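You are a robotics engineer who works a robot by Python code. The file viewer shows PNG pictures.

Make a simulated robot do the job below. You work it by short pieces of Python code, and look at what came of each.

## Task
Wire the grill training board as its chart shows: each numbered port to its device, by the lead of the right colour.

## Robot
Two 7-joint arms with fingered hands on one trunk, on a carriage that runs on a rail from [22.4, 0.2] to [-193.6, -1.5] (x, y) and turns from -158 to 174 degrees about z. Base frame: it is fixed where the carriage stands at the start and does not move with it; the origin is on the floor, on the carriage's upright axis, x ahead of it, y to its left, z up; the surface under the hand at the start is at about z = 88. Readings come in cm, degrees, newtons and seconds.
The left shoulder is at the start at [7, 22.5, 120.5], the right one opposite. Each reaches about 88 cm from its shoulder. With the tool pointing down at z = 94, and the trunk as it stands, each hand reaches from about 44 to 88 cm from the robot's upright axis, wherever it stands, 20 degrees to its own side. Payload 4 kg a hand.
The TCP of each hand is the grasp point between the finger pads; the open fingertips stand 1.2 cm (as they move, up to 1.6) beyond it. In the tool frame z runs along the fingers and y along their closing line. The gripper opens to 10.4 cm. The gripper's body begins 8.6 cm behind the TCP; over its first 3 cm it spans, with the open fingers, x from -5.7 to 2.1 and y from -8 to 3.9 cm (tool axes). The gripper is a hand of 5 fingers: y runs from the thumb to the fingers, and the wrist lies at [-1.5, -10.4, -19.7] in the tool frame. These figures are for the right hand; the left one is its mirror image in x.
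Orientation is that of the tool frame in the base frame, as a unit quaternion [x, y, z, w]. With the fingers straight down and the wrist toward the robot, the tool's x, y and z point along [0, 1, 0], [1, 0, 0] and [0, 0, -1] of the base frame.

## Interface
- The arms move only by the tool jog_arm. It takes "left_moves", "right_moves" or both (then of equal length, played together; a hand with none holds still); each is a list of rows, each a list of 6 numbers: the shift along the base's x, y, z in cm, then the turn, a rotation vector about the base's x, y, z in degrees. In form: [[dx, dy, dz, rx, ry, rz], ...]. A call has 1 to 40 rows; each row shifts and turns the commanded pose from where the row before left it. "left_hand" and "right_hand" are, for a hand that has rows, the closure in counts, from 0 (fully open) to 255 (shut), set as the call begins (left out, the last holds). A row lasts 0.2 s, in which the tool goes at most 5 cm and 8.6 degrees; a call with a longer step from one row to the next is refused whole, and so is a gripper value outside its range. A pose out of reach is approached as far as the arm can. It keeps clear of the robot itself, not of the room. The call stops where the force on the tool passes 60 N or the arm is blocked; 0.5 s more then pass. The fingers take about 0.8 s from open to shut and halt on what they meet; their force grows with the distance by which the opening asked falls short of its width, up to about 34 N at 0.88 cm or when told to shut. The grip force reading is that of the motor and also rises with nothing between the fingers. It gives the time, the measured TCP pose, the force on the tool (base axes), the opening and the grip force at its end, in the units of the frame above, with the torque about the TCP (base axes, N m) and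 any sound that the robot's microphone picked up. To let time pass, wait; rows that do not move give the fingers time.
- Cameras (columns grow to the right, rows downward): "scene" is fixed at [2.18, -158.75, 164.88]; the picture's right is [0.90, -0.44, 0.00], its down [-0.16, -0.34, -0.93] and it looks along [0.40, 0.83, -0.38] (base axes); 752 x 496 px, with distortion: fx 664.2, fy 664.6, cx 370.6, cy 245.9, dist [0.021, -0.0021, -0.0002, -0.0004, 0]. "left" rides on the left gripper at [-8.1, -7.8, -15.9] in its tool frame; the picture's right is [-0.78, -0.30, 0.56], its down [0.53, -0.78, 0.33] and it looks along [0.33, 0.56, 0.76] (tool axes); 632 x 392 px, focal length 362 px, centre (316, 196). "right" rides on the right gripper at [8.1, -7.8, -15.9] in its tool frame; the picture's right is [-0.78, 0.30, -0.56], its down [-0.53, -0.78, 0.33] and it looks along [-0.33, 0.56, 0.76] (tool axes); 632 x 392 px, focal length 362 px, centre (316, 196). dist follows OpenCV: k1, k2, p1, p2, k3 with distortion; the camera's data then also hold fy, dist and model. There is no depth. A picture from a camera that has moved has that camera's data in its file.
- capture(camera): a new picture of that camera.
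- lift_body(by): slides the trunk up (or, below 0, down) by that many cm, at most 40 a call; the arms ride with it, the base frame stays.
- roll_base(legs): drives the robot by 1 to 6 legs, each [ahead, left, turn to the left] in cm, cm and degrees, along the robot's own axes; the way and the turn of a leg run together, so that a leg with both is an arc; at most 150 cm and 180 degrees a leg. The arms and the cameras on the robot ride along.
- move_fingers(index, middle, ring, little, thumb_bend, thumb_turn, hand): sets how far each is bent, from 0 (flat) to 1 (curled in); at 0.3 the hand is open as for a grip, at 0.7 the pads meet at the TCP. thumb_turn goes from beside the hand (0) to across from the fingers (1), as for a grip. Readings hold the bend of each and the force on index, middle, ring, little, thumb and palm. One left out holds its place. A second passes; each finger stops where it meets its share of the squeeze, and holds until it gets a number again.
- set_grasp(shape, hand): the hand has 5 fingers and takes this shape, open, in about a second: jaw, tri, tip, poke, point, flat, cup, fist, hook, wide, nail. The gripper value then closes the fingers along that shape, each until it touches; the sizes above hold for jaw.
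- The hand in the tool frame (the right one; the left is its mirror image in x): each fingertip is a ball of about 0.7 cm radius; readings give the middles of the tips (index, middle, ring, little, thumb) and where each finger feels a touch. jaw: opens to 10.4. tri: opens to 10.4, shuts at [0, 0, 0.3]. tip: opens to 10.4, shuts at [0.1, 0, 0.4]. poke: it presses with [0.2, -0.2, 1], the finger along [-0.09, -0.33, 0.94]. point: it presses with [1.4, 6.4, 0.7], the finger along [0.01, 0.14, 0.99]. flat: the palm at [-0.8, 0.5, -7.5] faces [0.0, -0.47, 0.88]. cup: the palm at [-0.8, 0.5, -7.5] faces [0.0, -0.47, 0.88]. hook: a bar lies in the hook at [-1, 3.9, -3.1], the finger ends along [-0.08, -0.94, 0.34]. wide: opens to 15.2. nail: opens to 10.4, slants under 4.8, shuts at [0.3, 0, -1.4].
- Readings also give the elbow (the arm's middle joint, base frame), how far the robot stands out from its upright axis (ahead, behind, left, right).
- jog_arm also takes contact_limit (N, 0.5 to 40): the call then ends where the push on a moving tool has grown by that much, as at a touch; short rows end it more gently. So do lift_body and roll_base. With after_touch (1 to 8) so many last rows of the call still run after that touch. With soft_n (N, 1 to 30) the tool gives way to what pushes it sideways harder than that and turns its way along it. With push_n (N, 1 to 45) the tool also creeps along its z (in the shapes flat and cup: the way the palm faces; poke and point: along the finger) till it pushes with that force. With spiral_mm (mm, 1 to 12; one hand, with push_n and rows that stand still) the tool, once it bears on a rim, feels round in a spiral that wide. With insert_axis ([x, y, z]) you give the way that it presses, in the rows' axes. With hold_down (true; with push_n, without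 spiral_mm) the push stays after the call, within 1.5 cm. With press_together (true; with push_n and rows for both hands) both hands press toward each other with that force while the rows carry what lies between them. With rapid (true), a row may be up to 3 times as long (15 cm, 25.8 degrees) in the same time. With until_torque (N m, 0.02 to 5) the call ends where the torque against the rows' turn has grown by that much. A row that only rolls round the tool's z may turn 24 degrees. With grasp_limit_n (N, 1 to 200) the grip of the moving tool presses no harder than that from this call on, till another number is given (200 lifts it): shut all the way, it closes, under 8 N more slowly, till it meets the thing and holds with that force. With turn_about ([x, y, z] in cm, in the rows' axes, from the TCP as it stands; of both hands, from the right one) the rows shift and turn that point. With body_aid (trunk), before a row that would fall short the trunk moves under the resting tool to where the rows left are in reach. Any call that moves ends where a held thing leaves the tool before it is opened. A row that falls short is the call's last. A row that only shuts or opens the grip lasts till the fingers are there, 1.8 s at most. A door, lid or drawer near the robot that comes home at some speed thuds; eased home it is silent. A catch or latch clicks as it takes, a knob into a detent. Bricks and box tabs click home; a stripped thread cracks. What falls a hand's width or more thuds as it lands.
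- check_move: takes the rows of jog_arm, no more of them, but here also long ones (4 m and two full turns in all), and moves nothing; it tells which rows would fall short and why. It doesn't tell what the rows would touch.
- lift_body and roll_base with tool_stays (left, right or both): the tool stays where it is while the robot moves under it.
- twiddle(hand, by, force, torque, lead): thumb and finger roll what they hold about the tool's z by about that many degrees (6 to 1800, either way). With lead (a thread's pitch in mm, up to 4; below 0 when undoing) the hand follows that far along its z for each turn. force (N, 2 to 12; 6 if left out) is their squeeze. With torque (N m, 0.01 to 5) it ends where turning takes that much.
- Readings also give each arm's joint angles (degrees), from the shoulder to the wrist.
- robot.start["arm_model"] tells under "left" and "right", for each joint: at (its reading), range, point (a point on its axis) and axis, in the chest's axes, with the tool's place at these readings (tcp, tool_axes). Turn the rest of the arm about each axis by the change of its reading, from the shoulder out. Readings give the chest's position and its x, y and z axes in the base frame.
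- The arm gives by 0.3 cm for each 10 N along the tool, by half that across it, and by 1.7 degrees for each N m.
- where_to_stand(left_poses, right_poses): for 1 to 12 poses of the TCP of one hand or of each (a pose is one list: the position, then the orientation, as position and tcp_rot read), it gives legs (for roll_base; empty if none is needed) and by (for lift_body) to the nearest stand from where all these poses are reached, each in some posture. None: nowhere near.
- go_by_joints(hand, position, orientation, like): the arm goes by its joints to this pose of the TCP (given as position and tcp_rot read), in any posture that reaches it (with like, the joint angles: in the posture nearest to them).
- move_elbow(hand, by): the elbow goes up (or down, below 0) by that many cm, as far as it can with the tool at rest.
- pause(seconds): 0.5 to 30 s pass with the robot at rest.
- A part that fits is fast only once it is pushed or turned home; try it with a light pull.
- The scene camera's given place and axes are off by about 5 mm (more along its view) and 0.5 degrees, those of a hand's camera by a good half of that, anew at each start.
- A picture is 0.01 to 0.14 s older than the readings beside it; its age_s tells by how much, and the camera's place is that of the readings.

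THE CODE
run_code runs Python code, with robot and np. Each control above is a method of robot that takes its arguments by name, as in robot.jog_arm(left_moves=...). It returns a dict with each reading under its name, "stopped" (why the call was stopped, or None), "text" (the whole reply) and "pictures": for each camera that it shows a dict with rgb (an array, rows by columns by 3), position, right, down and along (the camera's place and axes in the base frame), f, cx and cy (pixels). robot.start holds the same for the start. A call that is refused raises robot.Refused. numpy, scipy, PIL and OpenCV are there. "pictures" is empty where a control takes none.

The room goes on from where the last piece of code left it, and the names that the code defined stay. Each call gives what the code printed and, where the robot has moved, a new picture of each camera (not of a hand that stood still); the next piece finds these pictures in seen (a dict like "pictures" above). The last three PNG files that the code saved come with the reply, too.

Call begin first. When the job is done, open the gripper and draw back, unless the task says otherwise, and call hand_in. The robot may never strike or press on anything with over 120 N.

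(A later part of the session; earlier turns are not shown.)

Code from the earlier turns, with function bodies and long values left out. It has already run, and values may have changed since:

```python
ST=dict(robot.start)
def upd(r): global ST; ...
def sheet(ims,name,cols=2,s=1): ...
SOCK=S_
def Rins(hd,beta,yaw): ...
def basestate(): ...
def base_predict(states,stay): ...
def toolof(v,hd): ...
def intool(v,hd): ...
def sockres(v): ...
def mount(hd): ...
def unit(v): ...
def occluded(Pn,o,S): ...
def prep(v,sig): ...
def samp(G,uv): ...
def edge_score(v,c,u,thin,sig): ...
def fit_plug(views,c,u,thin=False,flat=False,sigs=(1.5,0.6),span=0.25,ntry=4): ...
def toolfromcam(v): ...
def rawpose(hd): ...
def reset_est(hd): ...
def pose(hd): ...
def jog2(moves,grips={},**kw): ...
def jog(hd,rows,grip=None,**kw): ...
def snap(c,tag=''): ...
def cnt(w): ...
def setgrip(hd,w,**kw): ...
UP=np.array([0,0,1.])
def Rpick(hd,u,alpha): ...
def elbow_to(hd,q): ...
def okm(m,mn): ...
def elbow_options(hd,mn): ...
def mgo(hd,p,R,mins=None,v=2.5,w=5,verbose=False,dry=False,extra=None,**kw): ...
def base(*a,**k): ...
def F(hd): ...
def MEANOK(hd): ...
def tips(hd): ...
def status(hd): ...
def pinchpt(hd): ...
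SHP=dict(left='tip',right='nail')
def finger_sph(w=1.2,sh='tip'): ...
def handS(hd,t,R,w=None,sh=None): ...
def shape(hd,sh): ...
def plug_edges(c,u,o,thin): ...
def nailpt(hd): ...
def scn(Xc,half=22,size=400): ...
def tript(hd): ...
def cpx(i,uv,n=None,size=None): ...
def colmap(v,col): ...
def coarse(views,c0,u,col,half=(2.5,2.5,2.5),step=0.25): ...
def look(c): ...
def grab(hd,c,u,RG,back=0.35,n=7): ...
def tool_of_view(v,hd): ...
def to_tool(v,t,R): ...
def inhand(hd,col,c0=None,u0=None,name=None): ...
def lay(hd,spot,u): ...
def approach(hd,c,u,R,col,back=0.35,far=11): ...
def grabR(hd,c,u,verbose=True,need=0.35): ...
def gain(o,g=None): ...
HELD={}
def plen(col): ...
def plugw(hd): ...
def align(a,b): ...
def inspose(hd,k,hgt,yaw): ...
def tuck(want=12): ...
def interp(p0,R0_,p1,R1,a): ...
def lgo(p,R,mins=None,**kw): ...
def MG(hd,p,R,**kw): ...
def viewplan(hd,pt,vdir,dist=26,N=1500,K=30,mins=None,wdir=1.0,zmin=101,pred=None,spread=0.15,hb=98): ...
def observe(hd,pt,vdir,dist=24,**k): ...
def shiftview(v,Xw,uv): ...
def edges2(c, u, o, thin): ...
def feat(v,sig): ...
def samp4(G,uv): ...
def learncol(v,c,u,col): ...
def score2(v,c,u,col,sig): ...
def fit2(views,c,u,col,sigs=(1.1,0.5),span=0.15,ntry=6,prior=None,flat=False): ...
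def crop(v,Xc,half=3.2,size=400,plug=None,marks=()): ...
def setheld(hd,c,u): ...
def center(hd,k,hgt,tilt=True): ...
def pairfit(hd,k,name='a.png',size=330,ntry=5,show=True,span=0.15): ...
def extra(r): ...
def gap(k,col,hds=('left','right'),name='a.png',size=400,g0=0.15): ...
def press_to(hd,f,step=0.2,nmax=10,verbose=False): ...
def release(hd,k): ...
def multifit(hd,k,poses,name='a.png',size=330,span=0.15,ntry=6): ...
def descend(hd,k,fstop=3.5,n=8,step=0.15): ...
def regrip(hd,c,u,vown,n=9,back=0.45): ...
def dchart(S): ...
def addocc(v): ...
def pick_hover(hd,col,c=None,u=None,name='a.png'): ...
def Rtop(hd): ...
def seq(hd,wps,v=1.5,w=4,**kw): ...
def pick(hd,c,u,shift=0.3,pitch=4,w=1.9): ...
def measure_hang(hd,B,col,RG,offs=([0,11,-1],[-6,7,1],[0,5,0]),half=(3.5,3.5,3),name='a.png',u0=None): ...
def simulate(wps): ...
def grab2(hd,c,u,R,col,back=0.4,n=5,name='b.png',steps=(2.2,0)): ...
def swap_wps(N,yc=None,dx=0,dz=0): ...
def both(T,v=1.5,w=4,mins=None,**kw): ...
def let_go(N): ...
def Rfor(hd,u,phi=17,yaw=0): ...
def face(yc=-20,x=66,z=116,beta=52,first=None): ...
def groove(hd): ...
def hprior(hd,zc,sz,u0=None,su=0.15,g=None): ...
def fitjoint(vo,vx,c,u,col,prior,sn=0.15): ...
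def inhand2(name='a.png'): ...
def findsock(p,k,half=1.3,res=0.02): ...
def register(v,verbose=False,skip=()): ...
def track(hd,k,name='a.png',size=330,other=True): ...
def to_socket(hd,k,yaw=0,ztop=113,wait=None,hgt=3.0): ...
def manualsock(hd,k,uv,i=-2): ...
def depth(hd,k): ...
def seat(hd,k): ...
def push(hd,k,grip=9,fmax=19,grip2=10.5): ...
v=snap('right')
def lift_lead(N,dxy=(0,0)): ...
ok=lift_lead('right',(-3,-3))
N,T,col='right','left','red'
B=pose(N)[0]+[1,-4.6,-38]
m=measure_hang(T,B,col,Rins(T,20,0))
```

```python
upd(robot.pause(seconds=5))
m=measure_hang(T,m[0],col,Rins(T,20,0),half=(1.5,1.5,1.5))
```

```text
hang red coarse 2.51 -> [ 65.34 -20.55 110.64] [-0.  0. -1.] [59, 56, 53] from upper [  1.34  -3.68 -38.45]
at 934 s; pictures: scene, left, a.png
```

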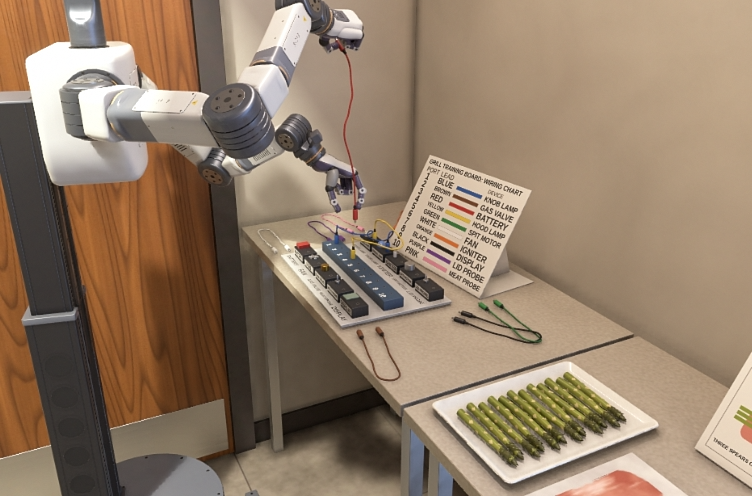

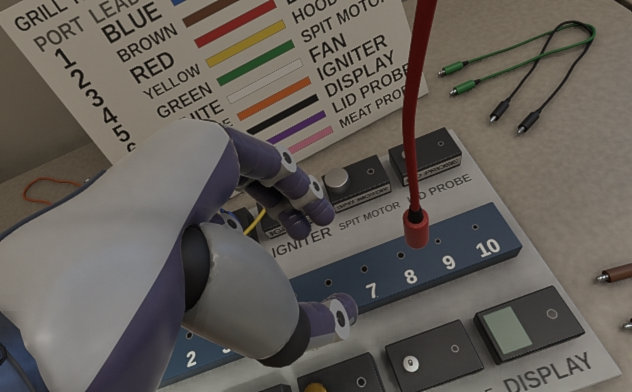

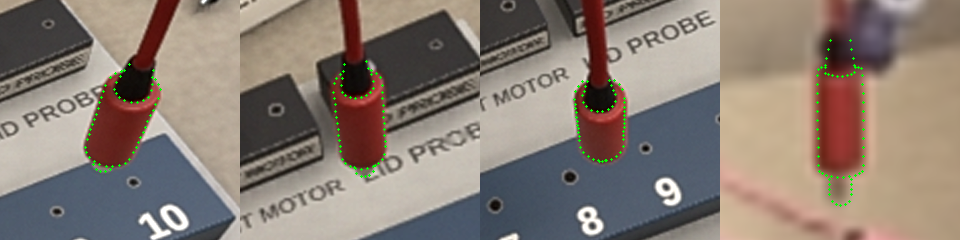

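```python
ok=grab2(T,m[0],m[1],Rfor(T,m[1]),col); print(ok)
tuck(14)
simulate(swap_wps(N,yc=-18))
```

```text
pre-close offset [-0.02  0.01  0.04] [55]
left p [ 65.44 -20.38 111.32] F [ 0.06 -0.1   0.22] w 0.51 gf 5.1 ff [3.4, 1.4, 0.0, 0.1, 4.5, 0.0] tips [-0.9, 0.96, 0.39] [0.02, -1.09, 0.33] touch [[-0.59, 0.53, 0.26], [0.44, 0.27, 0.77], -, -, [-0.08, -0.68, 0.3]] []
   mid [0.92, 0.57, 0.45]
True
  right [ 86.  56. -64.  95.  93. -75.   3.] {'wall': 61.1, 'back': 50.1, 'table': 42.3, 'board': 34.3, 'chart': 47.9, 'err': 0.0}
  left [ 49.   5. -46.  92.  14. -90.  67.] {'wall': 18.8, 'back': 44.8, 'table': 22.9, 'board': 14.6, 'chart': 30.9, 'err': 0.0}
  hands [np.float64(10.3), np.float64(5.9), np.float64(6.1), np.float64(10.6)]
  right [ 66.  63. -78. 121.  29. -51.   3.] {'wall': 70.6, 'back': 51.6, 'table': 26.3, 'board': 18.6, 'chart': 40.5, 'err': 0.0}
  left [  62.    3.  -40.   92.   21. -104.   62.] {'wall': 18.9, 'back': 43.8, 'table': 26.0, 'board': 19.7, 'chart': 32.0, 'err': 0.0}
  hands [np.float64(11.4), np.float64(12.4), np.float64(15.0), np.float64(15.8)]
  right [ 59.  39. -83. 119.   2. -71.  12.] {'wall': 57.2, 'back': 52.5, 'table': 22.8, 'board': 14.5, 'chart': 35.7, 'err': 0.0}
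  left [  89.   -2.  -49.   80.   39. -112.   73.] {'wall': 19.9, 'back': 44.7, 'table': 32.5, 'board': 25.0, 'chart': 37.6, 'err': 0.0}
  hands [np.float64(12.9), np.float64(12.7), np.float64(14.7), np.float64(17.7)]
at 942 s; pictures: scene, left, b.png
```

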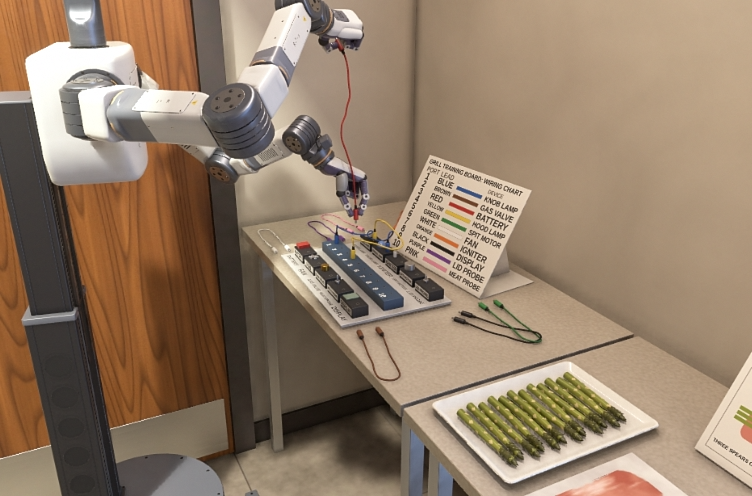

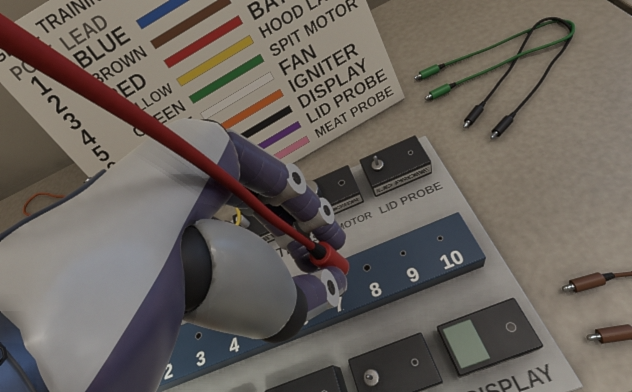

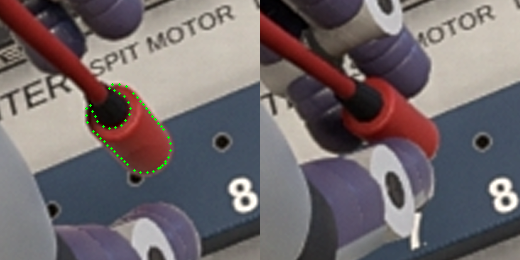

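```python
ims=[]
for W in swap_wps(N,yc=-18):
    ok=both(W); print(ok,F('left'),F('right'))
    ims.append(scn((pose('left')[0]+pose('right')[0])/2,25,330))
    if not ok:break
status('left');status('right'); sheet(ims,'a.png',cols=3)
```

```text
True [-0.3  0.3  0.1] [0.2 0.  0.5]
True [ 0.3 -1.2 -0.1] [-0.5 -0.2 -0.2]
True [-0.3 -0.1 -0.2] [-0.1  0.2  0. ]
left p [ 64.44 -20.03 143.  ] F [-0.3 -0.1 -0.2] w 0.34 gf 3.6 ff [3.4, 1.4, 0.0, 0.0, 3.9, 0.0] tips [-0.85, 0.85, 0.52] [-0.04, -1.13, 0.37] touch [[-0.69, 0.54, 0.35], [0.44, 0.3, 0.96], -, -, [-0.18, -0.59, 0.36]] []
right p [ 62.   -23.09 113.46] F [-0.1  0.2  0. ] w 0.62 gf 5.0 ff [4.4, 0.0, 0.0, 0.0, 4.5, 0.2] tips [0.34, 0.88, -1.37] [0.25, -1.3, -1.57] touch [[0.33, 0.37, -1.09], -, -, -, [0.18, -0.78, -1.18]] []
at 952 s; pictures: scene, right, left, a.png
```

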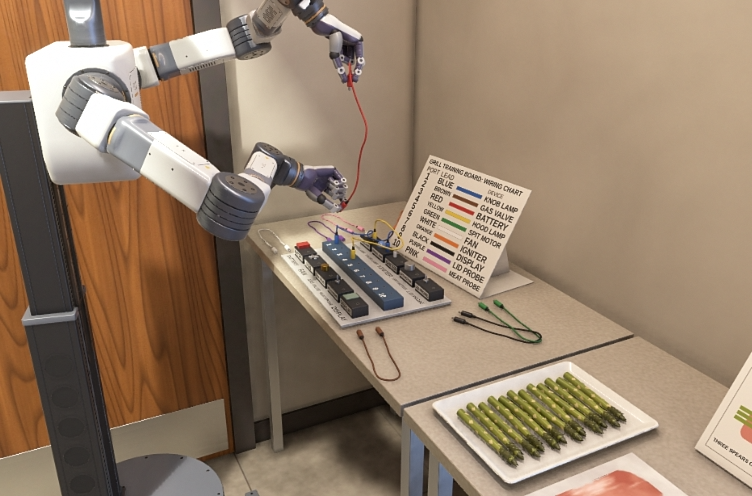

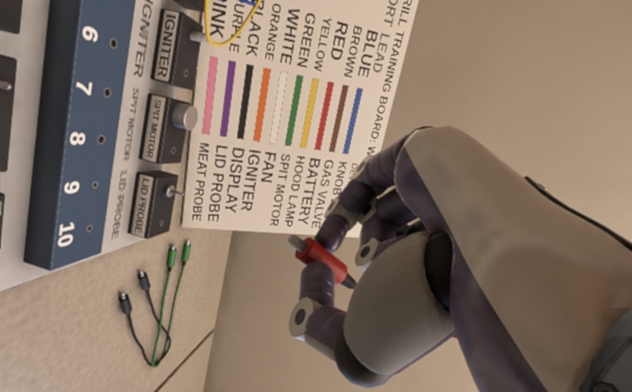

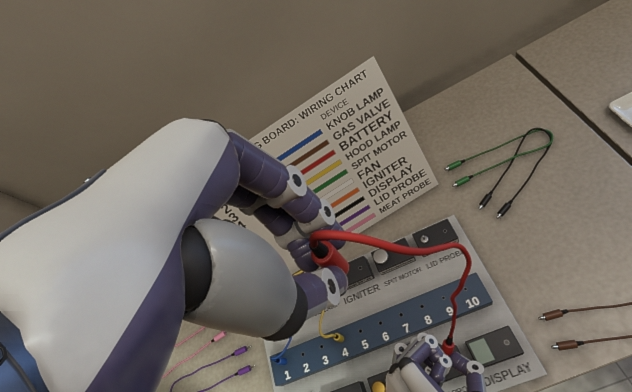

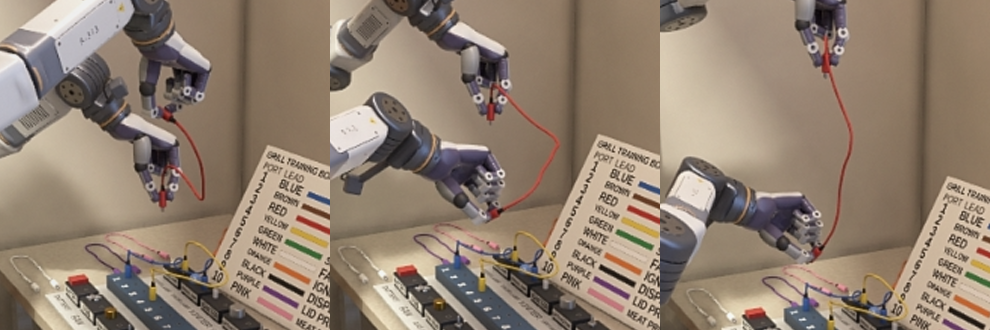

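```python
a=let_go(N); print(a)
upd(robot.pause(seconds=5))
m=measure_hang(N,a[0],col,Rins(N,20,0),u0=unit(a[1]*0.6-UP*0.4))
```

```text
left p [ 67.43 -11.04 143.02] F [-0.12  0.09 -0.33] w 0.34 gf 4.3 ff [3.5, 1.4, 0.0, 0.1, 3.8, 0.1] tips [-0.9, 1.0, 0.53] [-0.04, -1.13, 0.37] touch [[-0.69, 0.43, 0.33], [0.43, 0.33, 0.78], -, -, [-0.22, -0.56, 0.39]] []
(array([ 64.07, -13.17, 114.03]), array([-0.4 ,  0.41, -0.82]))
hang red coarse 2.47 -> [ 65.91 -16.13 111.57] [-0.12 -0.01 -0.99] [59, 58, 60] from upper [ -1.52  -5.1  -31.45]
at 979 s; pictures: scene, right, left, a.png
```

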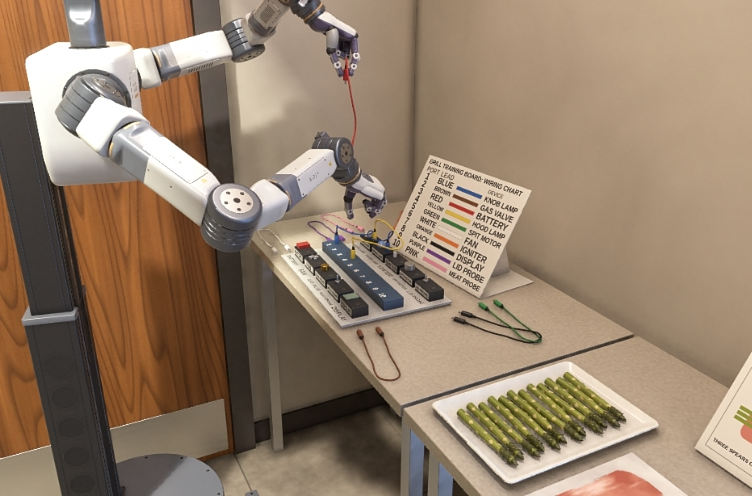

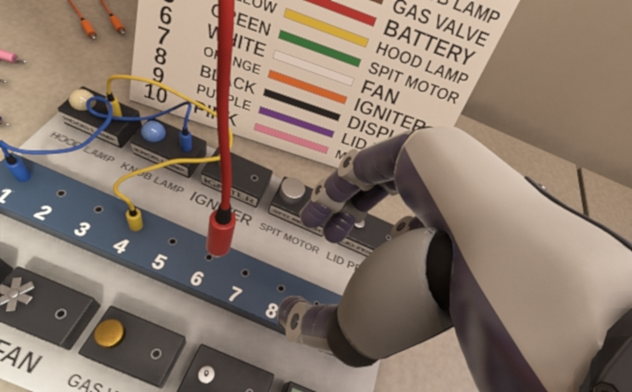

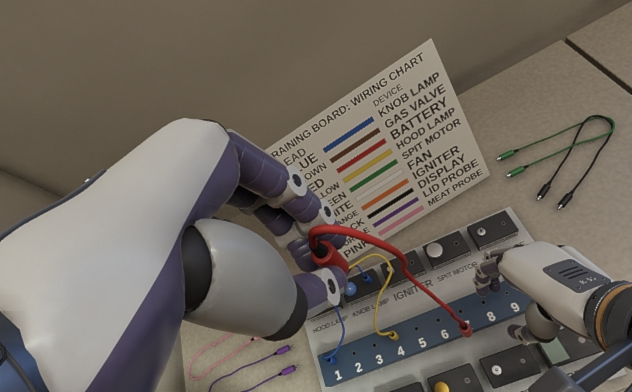

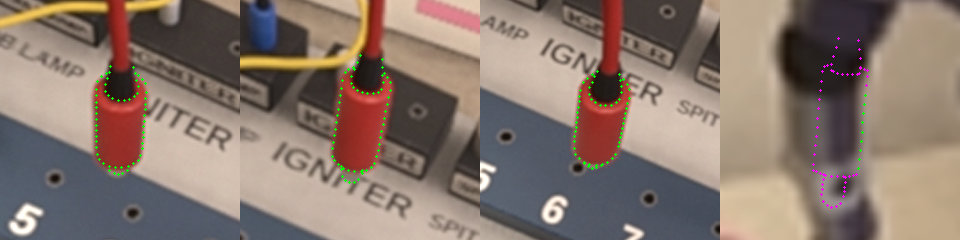

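```python
ok=grab2(N,m[0],m[1],Rfor(N,m[1]),col); print(ok)
if ok:
    print(face()); print(inhand2())
```

```text
pre-close offset [ 0.03 -0.12  0.04] [58]
right p [ 66.12 -16.58 112.21] F [0.13 0.11 0.05] w 0.42 gf 3.3 ff [3.3, 0.5, 0.0, 0.0, 3.6, 0.0] tips [0.95, 0.83, 0.4] [0.03, -1.19, 0.36] touch [[0.68, 0.42, 0.47], [-0.39, 0.34, 0.6], -, -, [0.16, -0.63, 0.3]] []
   mid [-0.83, 0.63, 0.31]
False
at 987 s; pictures: scene, right, b.png
```

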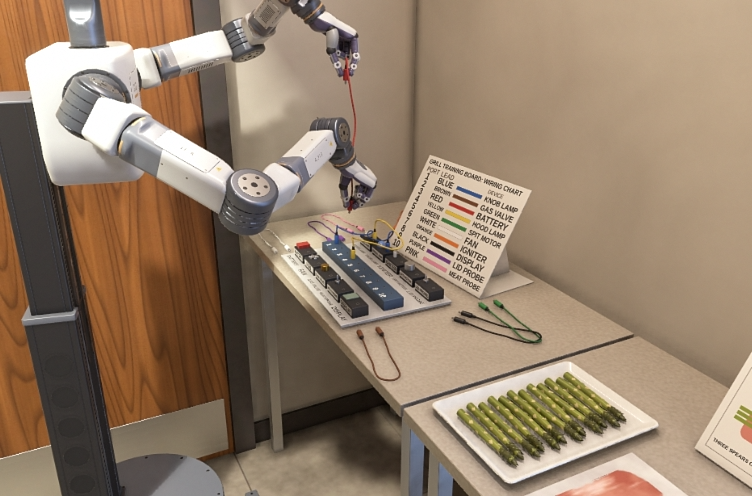

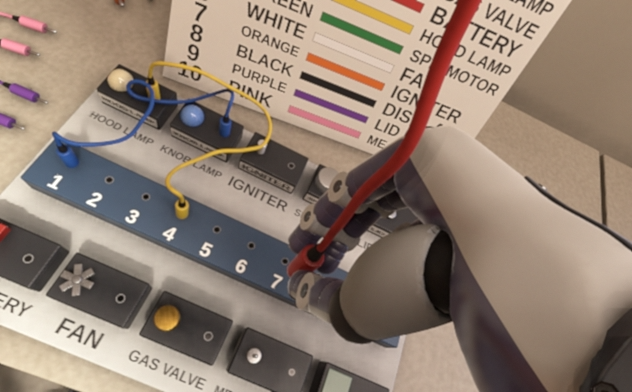

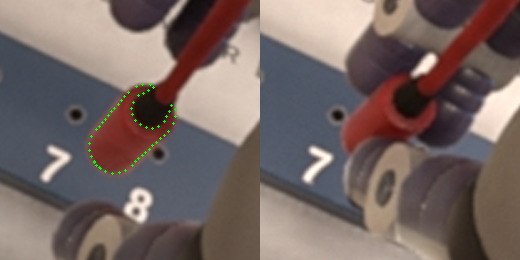

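```python
print(face()); print(inhand2()); status('left'); status('right')
```

```text
True
in hand left [-0.08  0.09  0.75] [ 0.19 -0.04  0.98] [32, 48] shift [0.12 0.07] groove [-0.18  0.07]
in hand right [0.26 0.06 0.75] [-0.22 -0.03  0.98] [43, 50] shift [-0.12 -0.12] groove [ 0.18 -0.01]
{'left': [32, 48], 'right': [43, 50]}
left p [ 66.2  -12.15 116.03] F [ 0.18  0.05 -0.2 ] w 0.35 gf 4.0 ff [3.4, 0.8, 0.1, 0.1, 3.5, 0.0] tips [-1.04, 0.92, 0.42] [-0.04, -1.13, 0.37] touch [[-0.67, 0.49, 0.36], [0.32, 0.35, 0.51], -, -, [-0.17, -0.57, 0.31]] []
right p [ 65.96 -27.94 116.01] F [ 0.36 -0.17 -0.28] w 0.44 gf 2.5 ff [3.3, 0.7, 0.1, 0.0, 3.6, 0.0] tips [0.93, 0.92, 0.41] [0.03, -1.19, 0.36] touch [[0.64, 0.53, 0.39], [-0.42, 0.26, 0.7], -, -, [0.09, -0.6, 0.3]] []
at 994 s; pictures: scene, right, left, a.png
```

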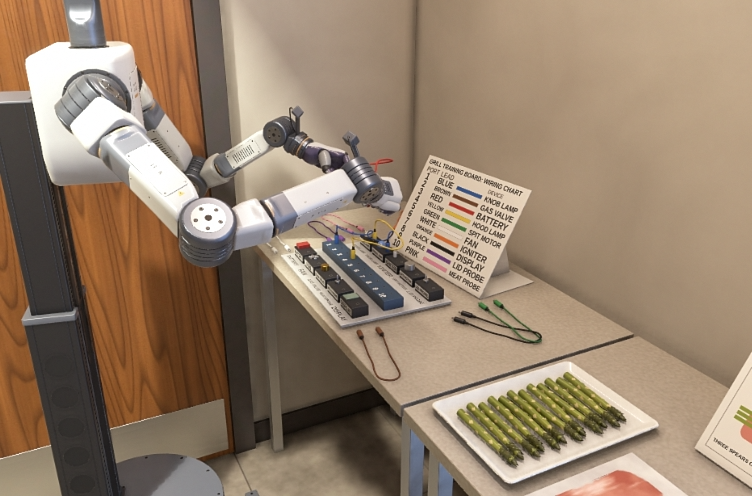

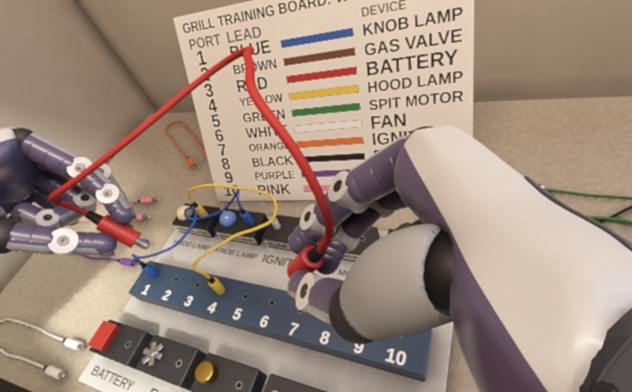

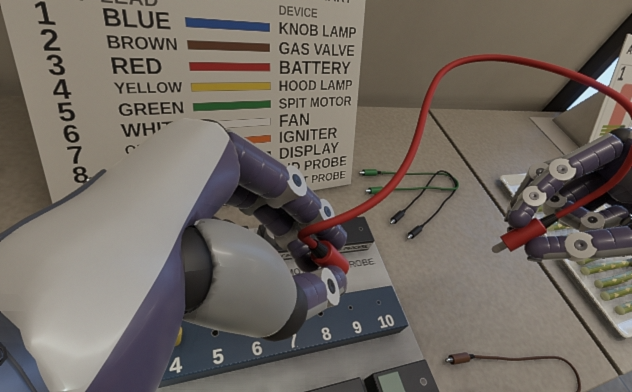

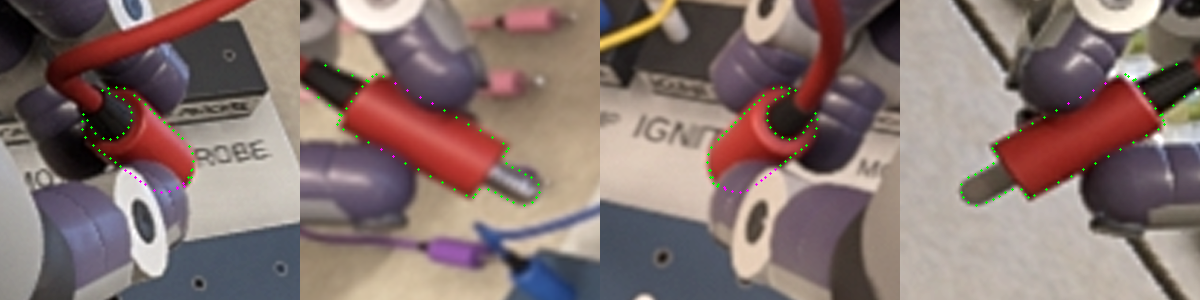

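```python
print(base(None,None,135,order='z'))
print(to_socket('right','p3',yaw=0,wait=[-4,17,112]))
print(track('right','p3'))
```

```text
True
True
track right p3 c [0.24 0.01 0.75] u [-0.2  -0.05  0.98] [44] socks ['p2', 'p3'] vis-est [0.05 0.   0.01] tip-socket [-0.1  -0.04  3.03] tilt [-0.02  0.02]
(array([-0.1 , -0.04,  3.03]), array([-0.02,  0.02, -1.  ]), 44, True)
at 1010 s; pictures: scene, right, left, a.png
```

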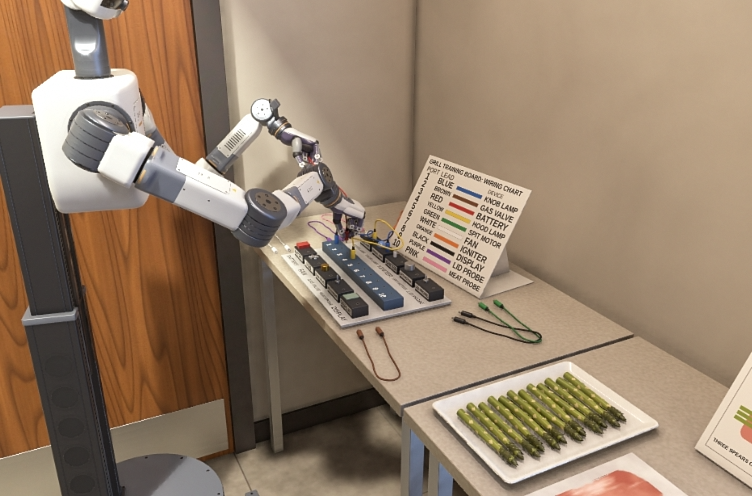

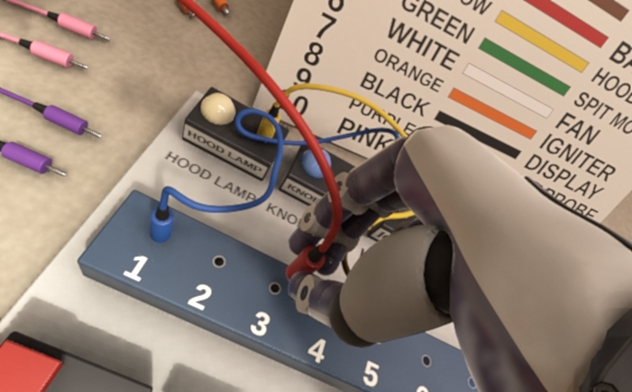

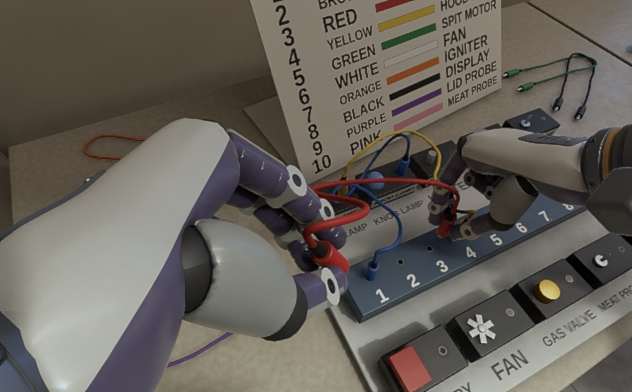

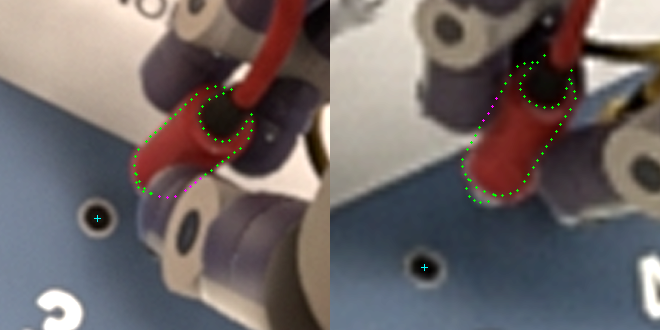

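```python
def insert(hd,k,**kw):
    center(hd,k,1.5); d,uw,s_,ok=track(hd,k)
    if not(ok and s_>25): print('check me');return 'check'
    res=push(hd,k,**kw)
    if res=='snap':
        g,ims=seat(hd,k); sheet(ims,'b.png',cols=2)
    return res
insert('right','p3')
```

```text
track right p3 c [0.26 0.01 0.75] u [-0.19 -0.04  0.98] [45] socks ['p2', 'p3'] vis-est [-0.04 -0.02 -0.  ] tip-socket [-0.05  0.01  1.51] tilt [0.   0.01]
push right p3 slip 0.10:-0.7(-0.2,0.2) -0.05:-0.1(-0.1,0.1) -0.20:1.2(0.1,0.6) -0.35:2.8(0.2,0.2) -0.50:3.1(-0.1,-0.3) -0.65:5.5(-0.5,-0.7) -0.80:6.2(-0.8,0.0) -0.95:7.0(-0.7,-0.1) -1.10:8.7(-1.3,-0.5) -1.20:9.8(-1.1,-0.9) -1.30:10.0(-0.7,-0.9) -1.40:10.6(-0.7,-0.3) -1.50:11.4(-1.1,-0.1) -1.60:12.3(-1.0,0.1) -1.70:13.2(-1.6,0.2) -1.80:14.2(-1.4,-0.1) -1.90:14.4(-1.6,-0.3) -2.00:15.0(-2.3,-1.4) lat [-0.34 -0.13]
right p [71.31 -1.64 93.6 ] F [-2.33 -1.42 15.  ] w 0.01 gf 10.5 ff [8.8, 0.0, 0.1, 0.1, 13.1, 0.0] tips [1.08, 1.07, 0.65] [-0.08, -0.74, 0.32] touch [[0.78, 0.71, 0.55], -, -, -, [-0.23, -0.23, 0.28]] []
at 1028 s; pictures: scene, right, a.png
```

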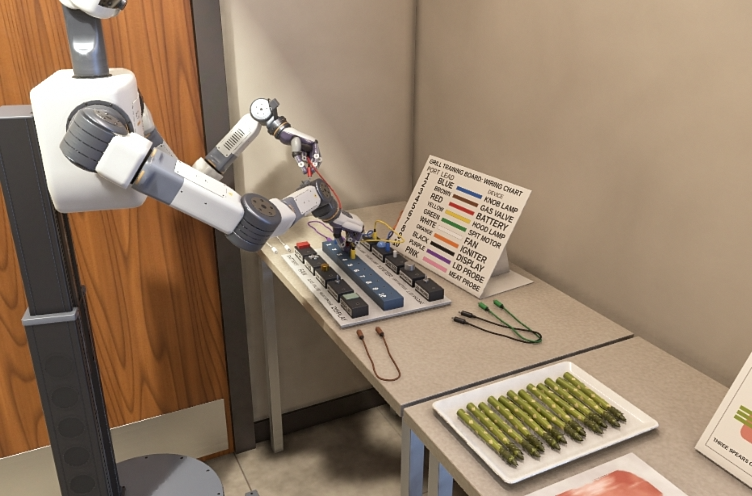

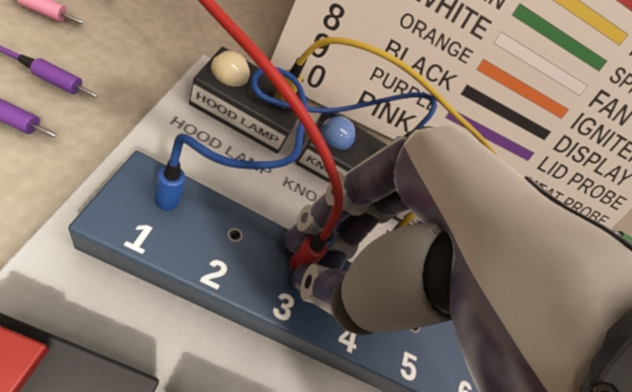

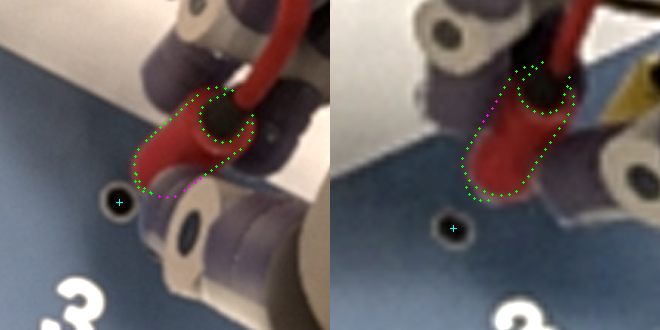

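```python
def ease(hd,fz=15,n=8,lim=0.5):
    lat=np.zeros(2);dz=0
    for i in range(n):
        f=F(hd); d=np.r_[np.clip(f[:2]*0.05,-0.1,0.1),-0.06 if (f[2]<fz and dz>-0.3) else 0];dz+=d[2]
        if np.linalg.norm(lat+d[:2])>lim:d[:2]=0
        lat+=d[:2]
        r=jog(hd,[np.r_[d,0,0,0]]+[[0]*6]*2); print('  ',d.round(2),F(hd),ST[hd+'_finger forces'],extra(r))
        if extra(r):return 'snap' if any('snap' in e for e in extra(r)) else str(extra(r))
    return 'no'
res=ease('right',n=5); status('right')
vs=[look('left'),look('right')]
sheet([crop(v,SOCK['p3']+UP*1.2,2.8,450,marks=[SOCK['p3']]) for v in vs],'a.png',cols=2)
```

```text
[-0.1  -0.07  0.  ] [-1.23 -1.3  12.27] [8.8, 8.9, 0.0, 0.0, 11.0, 0.0] []
   [-0.06 -0.06 -0.06] [-1.25 -0.01 11.88] [8.9, 0.1, 0.0, 0.1, 11.1, 0.0] ['heard: snap']
right p [71.14 -1.73 93.55] F [-1.25 -0.01 11.88] w 0.01 gf 10.1 ff [8.9, 0.1, 0.0, 0.1, 11.1, 0.0] tips [1.17, 0.95, 0.44] [-0.08, -0.74, 0.32] touch [[0.78, 0.75, 0.51], -, -, -, [-0.15, -0.26, 0.35]] ['heard: snap']
at 1029 s; pictures: scene, a.png
```

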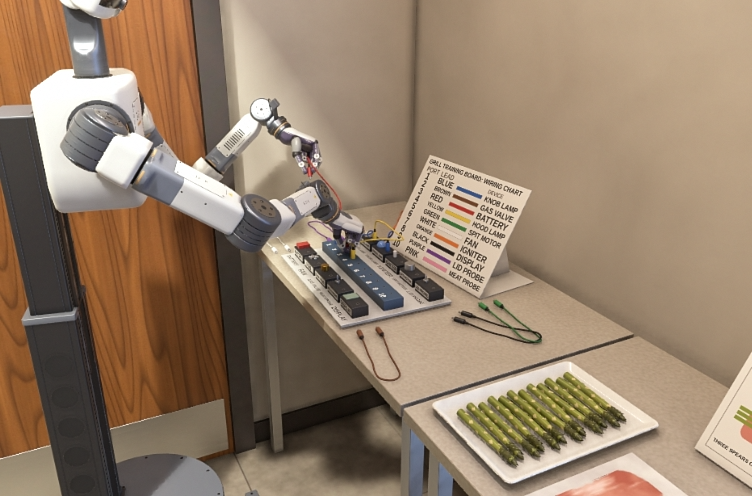

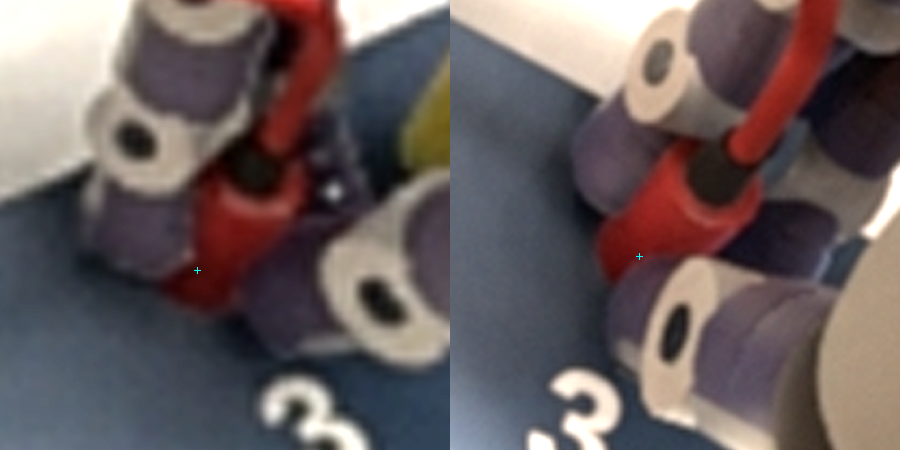

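```python
g,ims=seat('right','p3'); sheet(ims,'b.png',cols=2)
def push(hd,k,grip=9,fmax=19,grip2=10.5):
    center(hd,k,0.25);log=[];z0=depth(hd,k);cmd=0;firm=0;full=plen(HELD[hd]['col'])-1.3;res='?';f=F(hd);lat=np.zeros(2)
    for i in range(28):
        st=0.15 if f[2]<8 else (0.1 if f[2]<12.5 else 0.06)
        dxy=np.zeros(2)
        if firm and f[2]>3.5:
            dxy=np.clip(np.where(abs(f[:2])>0.5,f[:2],0)*0.06,-0.1,0.1)
            if np.linalg.norm(lat+dxy)>0.7:dxy*=0
            lat+=dxy
        r=jog(hd,[[dxy[0],dxy[1],-st,0,0,0]]+[[0]*6]*2);cmd+=st;f=F(hd);dz=z0-cmd;log.append('%.2f:%.1f(%.1f,%.1f)'%(dz,f[2],f[0],f[1]))
        if any('snap' in e or 'click' in e for e in extra(r)): res='snap';break
        if r['stopped'] or extra(r): res='event %s'%extra(r);break
        if not firm and f[2]>2.2:
            if dz>-0.27: res='rim';break
            jog(hd,[[0]*6]*2,255,grasp_limit_n=grip);firm=1;f=F(hd)
        if firm==1 and f[2]>6.5 and dz<-0.6 and grip2>grip:
            r=jog(hd,[[0]*6]*2,255,grasp_limit_n=grip2);firm=2;f=F(hd)
            if any('snap' in e or 'click' in e for e in extra(r)): res='snap';break
        if f[2]>fmax: res='force';break
        if dz<-(full+1.1): res='slip';break
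    print('push',hd,k,res,' '.join(log),'lat',lat);status(hd);return res
t,R=pose('right'); print(MG('right',t+[-2,-5,11],R,mins=dict(board=-3),contact_limit=4))
```

```text
seated at [-1.44 -0.2  14.62] []
right p [71.15 -5.29 98.08] F [ 0.   0.7 -0.2] w 2.49 gf 0.1 ff [0.0, 0.0, 0.1, 0.1, 0.0, 0.1] tips [0.95, 2.0, 0.42] [-0.05, -2.05, 0.35] touch None []
sounds []
gap p3 0.12 per view [0.16 0.  ] [59. 53.]
True
at 1045 s; pictures: scene, right, b.png
```

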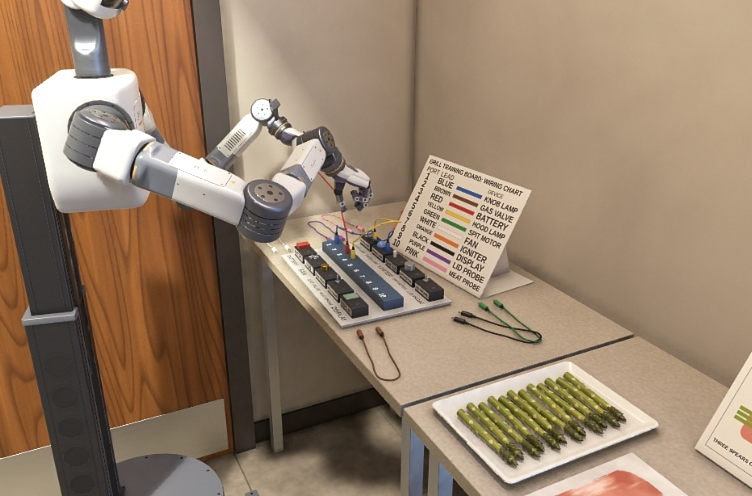

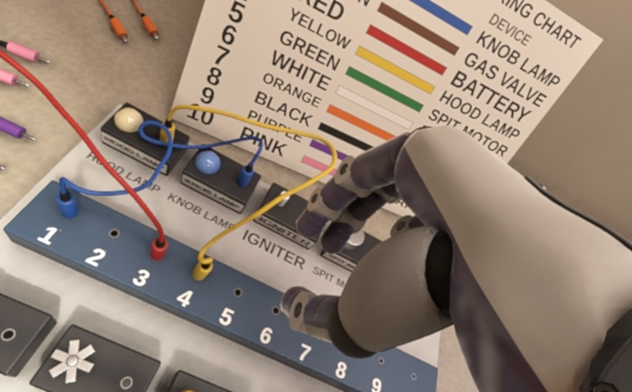

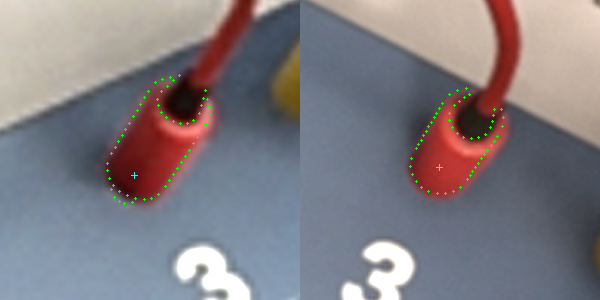

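```python
print(to_socket('left','bat',yaw=0,wait=[2,-20,110]))
print(track('left','bat'))
```

```text
True
track left bat c [-0.11  0.06  0.75] u [ 0.18 -0.03  0.98] [45] socks ['p2', 'p5', 'p6', 'p7', 'bat', 'fan'] vis-est [0.07 0.1  0.04] tip-socket [0.15 0.19 3.15] tilt [ 0.01 -0.  ]
(array([0.15, 0.19, 3.15]), array([ 0.01, -0.  , -1.  ]), 45, True)
at 1054 s; pictures: scene, right, left, a.png
```

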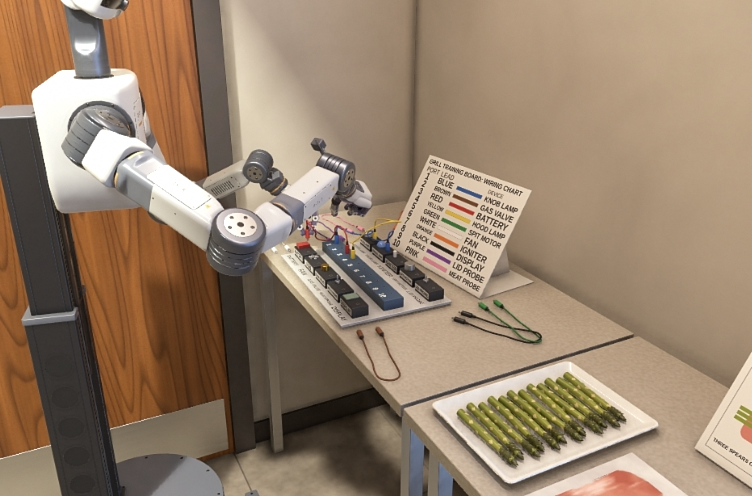

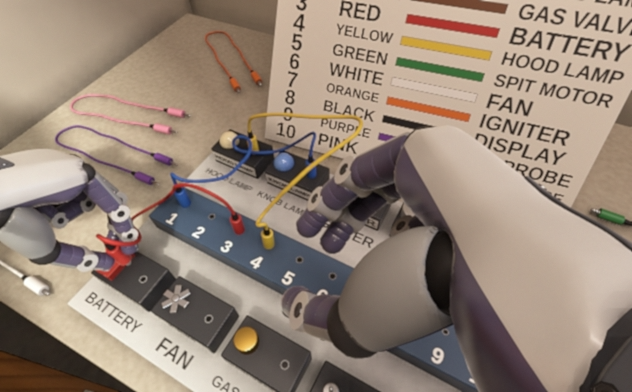

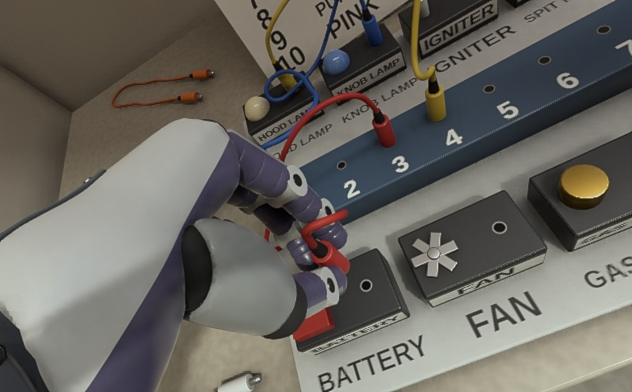

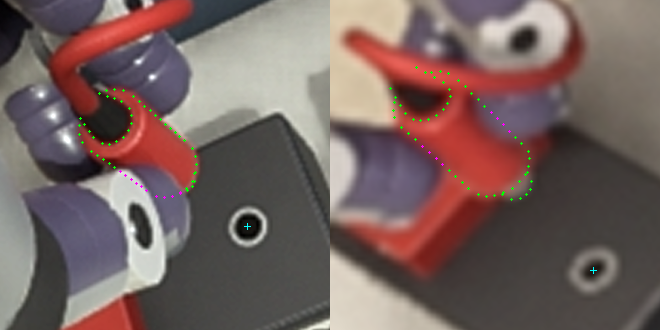

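```python
center('left','bat',1.5); d,uw,s_,ok=track('left','bat')
if ok and s_>30:
    res=push('left','bat')
```

```text
track left bat c [-0.13  0.07  0.75] u [ 0.17 -0.03  0.99] [44] socks ['p2', 'p5', 'p6', 'bat', 'fan'] vis-est [ 0.05 -0.12  0.05] tip-socket [ 0.06 -0.19  1.57] tilt [ 0.   -0.01]
push left bat snap 0.09:0.3(0.0,0.0) -0.06:0.1(-0.1,0.4) -0.21:0.9(0.8,-0.7) -0.36:2.8(0.4,-0.6) -0.51:3.8(-0.0,-0.5) -0.66:4.9(-0.0,-0.6) -0.81:6.0(-0.7,0.0) -0.96:7.4(-0.6,-0.3) -1.11:8.4(-0.6,-0.6) -1.21:9.4(-0.8,-0.2) -1.31:10.0(-0.9,-0.2) -1.41:9.9(-0.6,-0.7) -1.51:10.5(-1.1,-0.2) -1.61:10.2(-0.9,-1.1) -1.71:10.2(-0.6,-0.0) -1.81:11.3(-1.6,-0.4) -1.91:8.7(0.5,-0.7) lat [-0.46 -0.22]
left p [61.45  4.63 93.42] F [ 0.5  -0.66  8.7 ] w 0.04 gf 10.4 ff [9.6, 5.3, 0.0, 0.1, 9.3, 0.0] tips [-1.16, 0.86, 0.56] [0.19, -0.59, 0.14] touch [[-0.71, 0.82, 0.32], [0.51, 0.31, 0.41], -, -, [0.11, -0.1, 0.21]] ['heard: snap']
at 1069 s; pictures: scene, left, a.png
```

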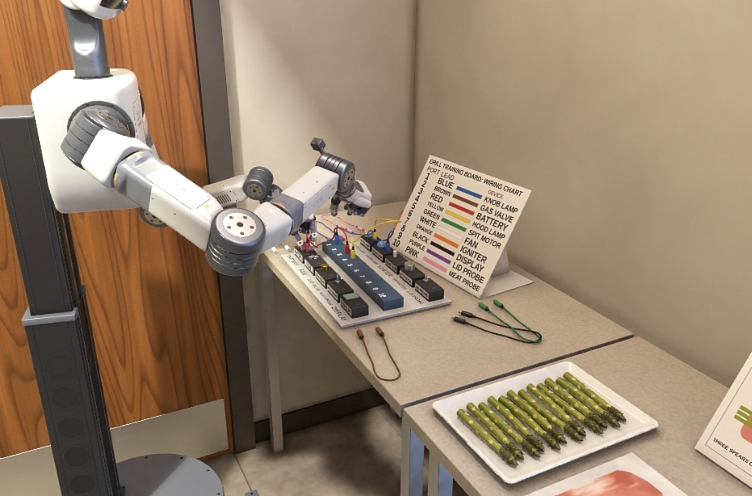

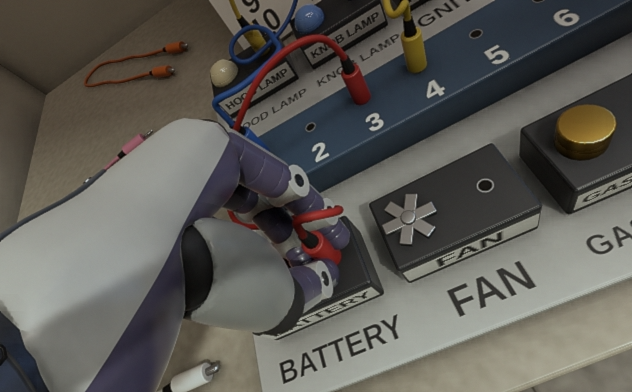

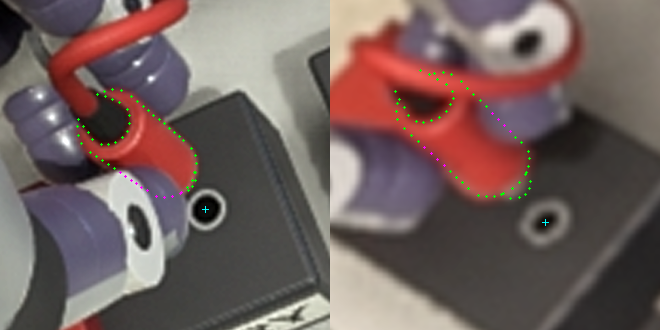

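```python
g,ims=seat('left','bat'); sheet(ims,'b.png',cols=2)
```

```text
seated at [ 0.31  0.31 11.84] []
left p [61.46  8.15 98.25] F [0.  0.6 0. ] w 2.45 gf 0.1 ff [0.0, 0.0, 0.0, 0.1, 0.0, 0.1] tips [-0.86, 1.98, 0.4] [-0.03, -2.14, 0.3] touch None []
sounds []
gap bat 0.04 per view [ 0.04 -0.02] [48. 46.]
at 1080 s; pictures: scene, left, b.png
```

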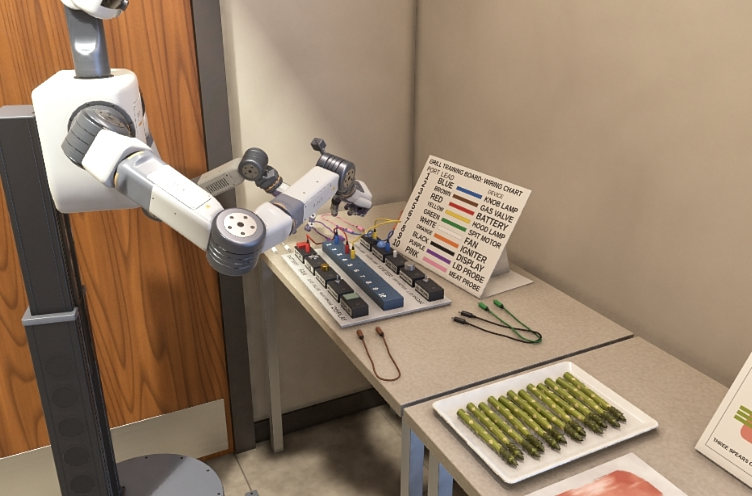

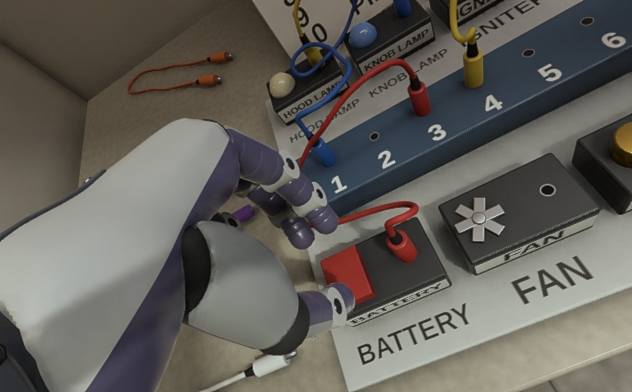

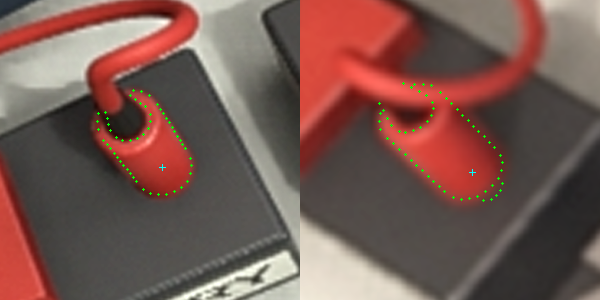

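```python
t,R=pose('left'); print(MG('left',t+[0,0,8],R,mins=dict(board=-3),contact_limit=4), F('left'))
print(MG('left',[64,6,114],Rins('left',25,5)))
print(MG('right',[62,-38,108],Rins('right',20,0)))
m=pick_hover('right','brown')
```

```text
True [ 0.4 -0.2 -1. ]
True
True
plug brown [ 57.89 -38.66  88.5 ] [0.22 0.97 0.  ] [42]
at 1093 s; pictures: scene, right, left, a.png
```

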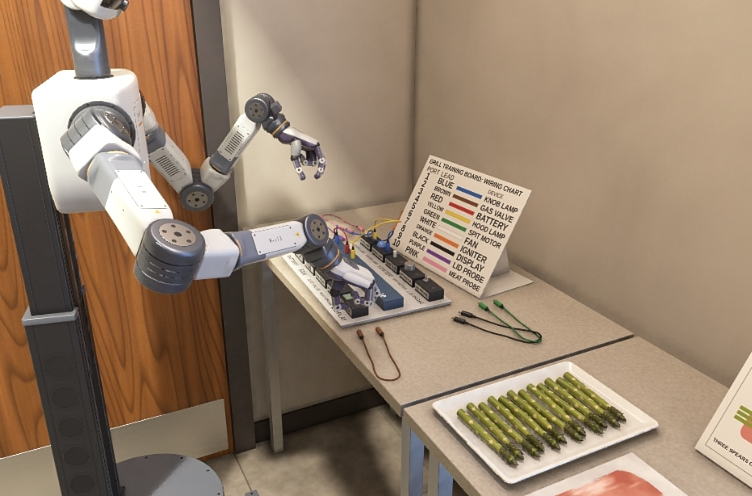

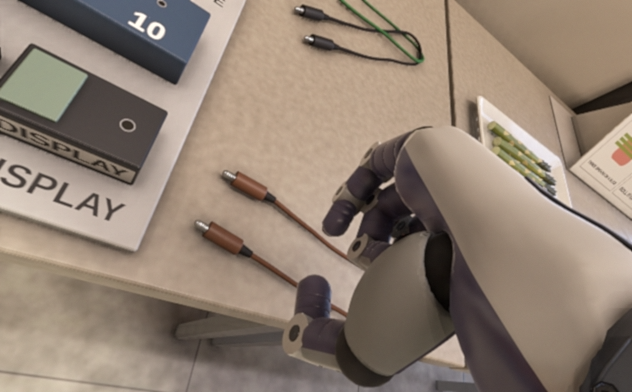

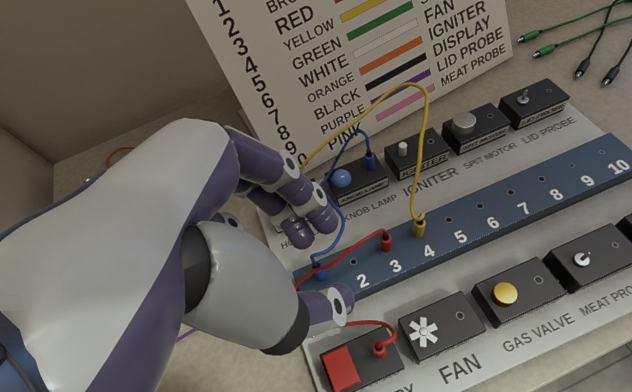

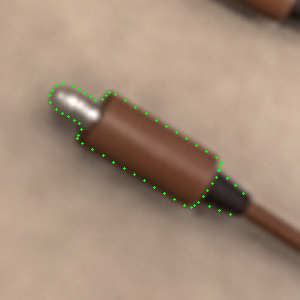

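```python
N,T,col='right','left','brown'
ok=pick(N,m[0],m[1]); print(ok)
if ok:
    ok=lift_lead(N,(6,-5)); status(N)
if ok:
    print(base(None,None,141,stay=None))
    print(MG(N,[65,-36,147],Rtop(N),v=1.5), MG(N,[64,-17,149],Rtop(N),v=1.5))
    print(MG(T,[64,-2,114],Rins(T,20,0)))
    upd(robot.pause(seconds=12))
    if SHP[T]!='tri':shape(T,'tri')
    setgrip(T,3.6,grasp_limit_n=5)
    m=measure_hang(T,pose(N)[0]+[1.2,-4,-38.3],col,Rins(T,20,0))
```

```text
STOPPED: stopped in row 7 (right hand): the force on the tool changed by as much as was asked; the commanded pose now lies on the row's line, as far along as the tool got
nail tips z [88.95 88.86]
right p [ 57.59 -38.9   88.35] F [-0.01 -0.08 -0.06] w 0.74 gf 5.3 ff [3.9, 0.0, 0.0, 0.0, 4.0, 0.0] tips [0.37, 0.93, -1.35] [0.25, -1.34, -1.54] touch [[0.4, 0.47, -1.34], -, -, -, [0.45, -0.75, -1.43]] []
True
right p [ 63.56 -43.91 133.04] F [ 0.2  0.4 -0.4] w 0.77 gf 4.8 ff [3.7, 0.1, 0.0, 0.0, 4.1, 0.0] tips [0.4, 1.02, -1.44] [0.35, -1.24, -1.49] touch [[0.46, 0.57, -1.31], -, -, -, [0.37, -0.73, -1.4]] []
True
True True
True
hang brown coarse 2.56 -> [ 65.87 -21.2  110.88] [ 0.01 -0.02 -1.  ] [54, 44, 51] from upper [  1.84  -4.23 -38.08]
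at 1136 s; pictures: scene, right, left, a.png
```

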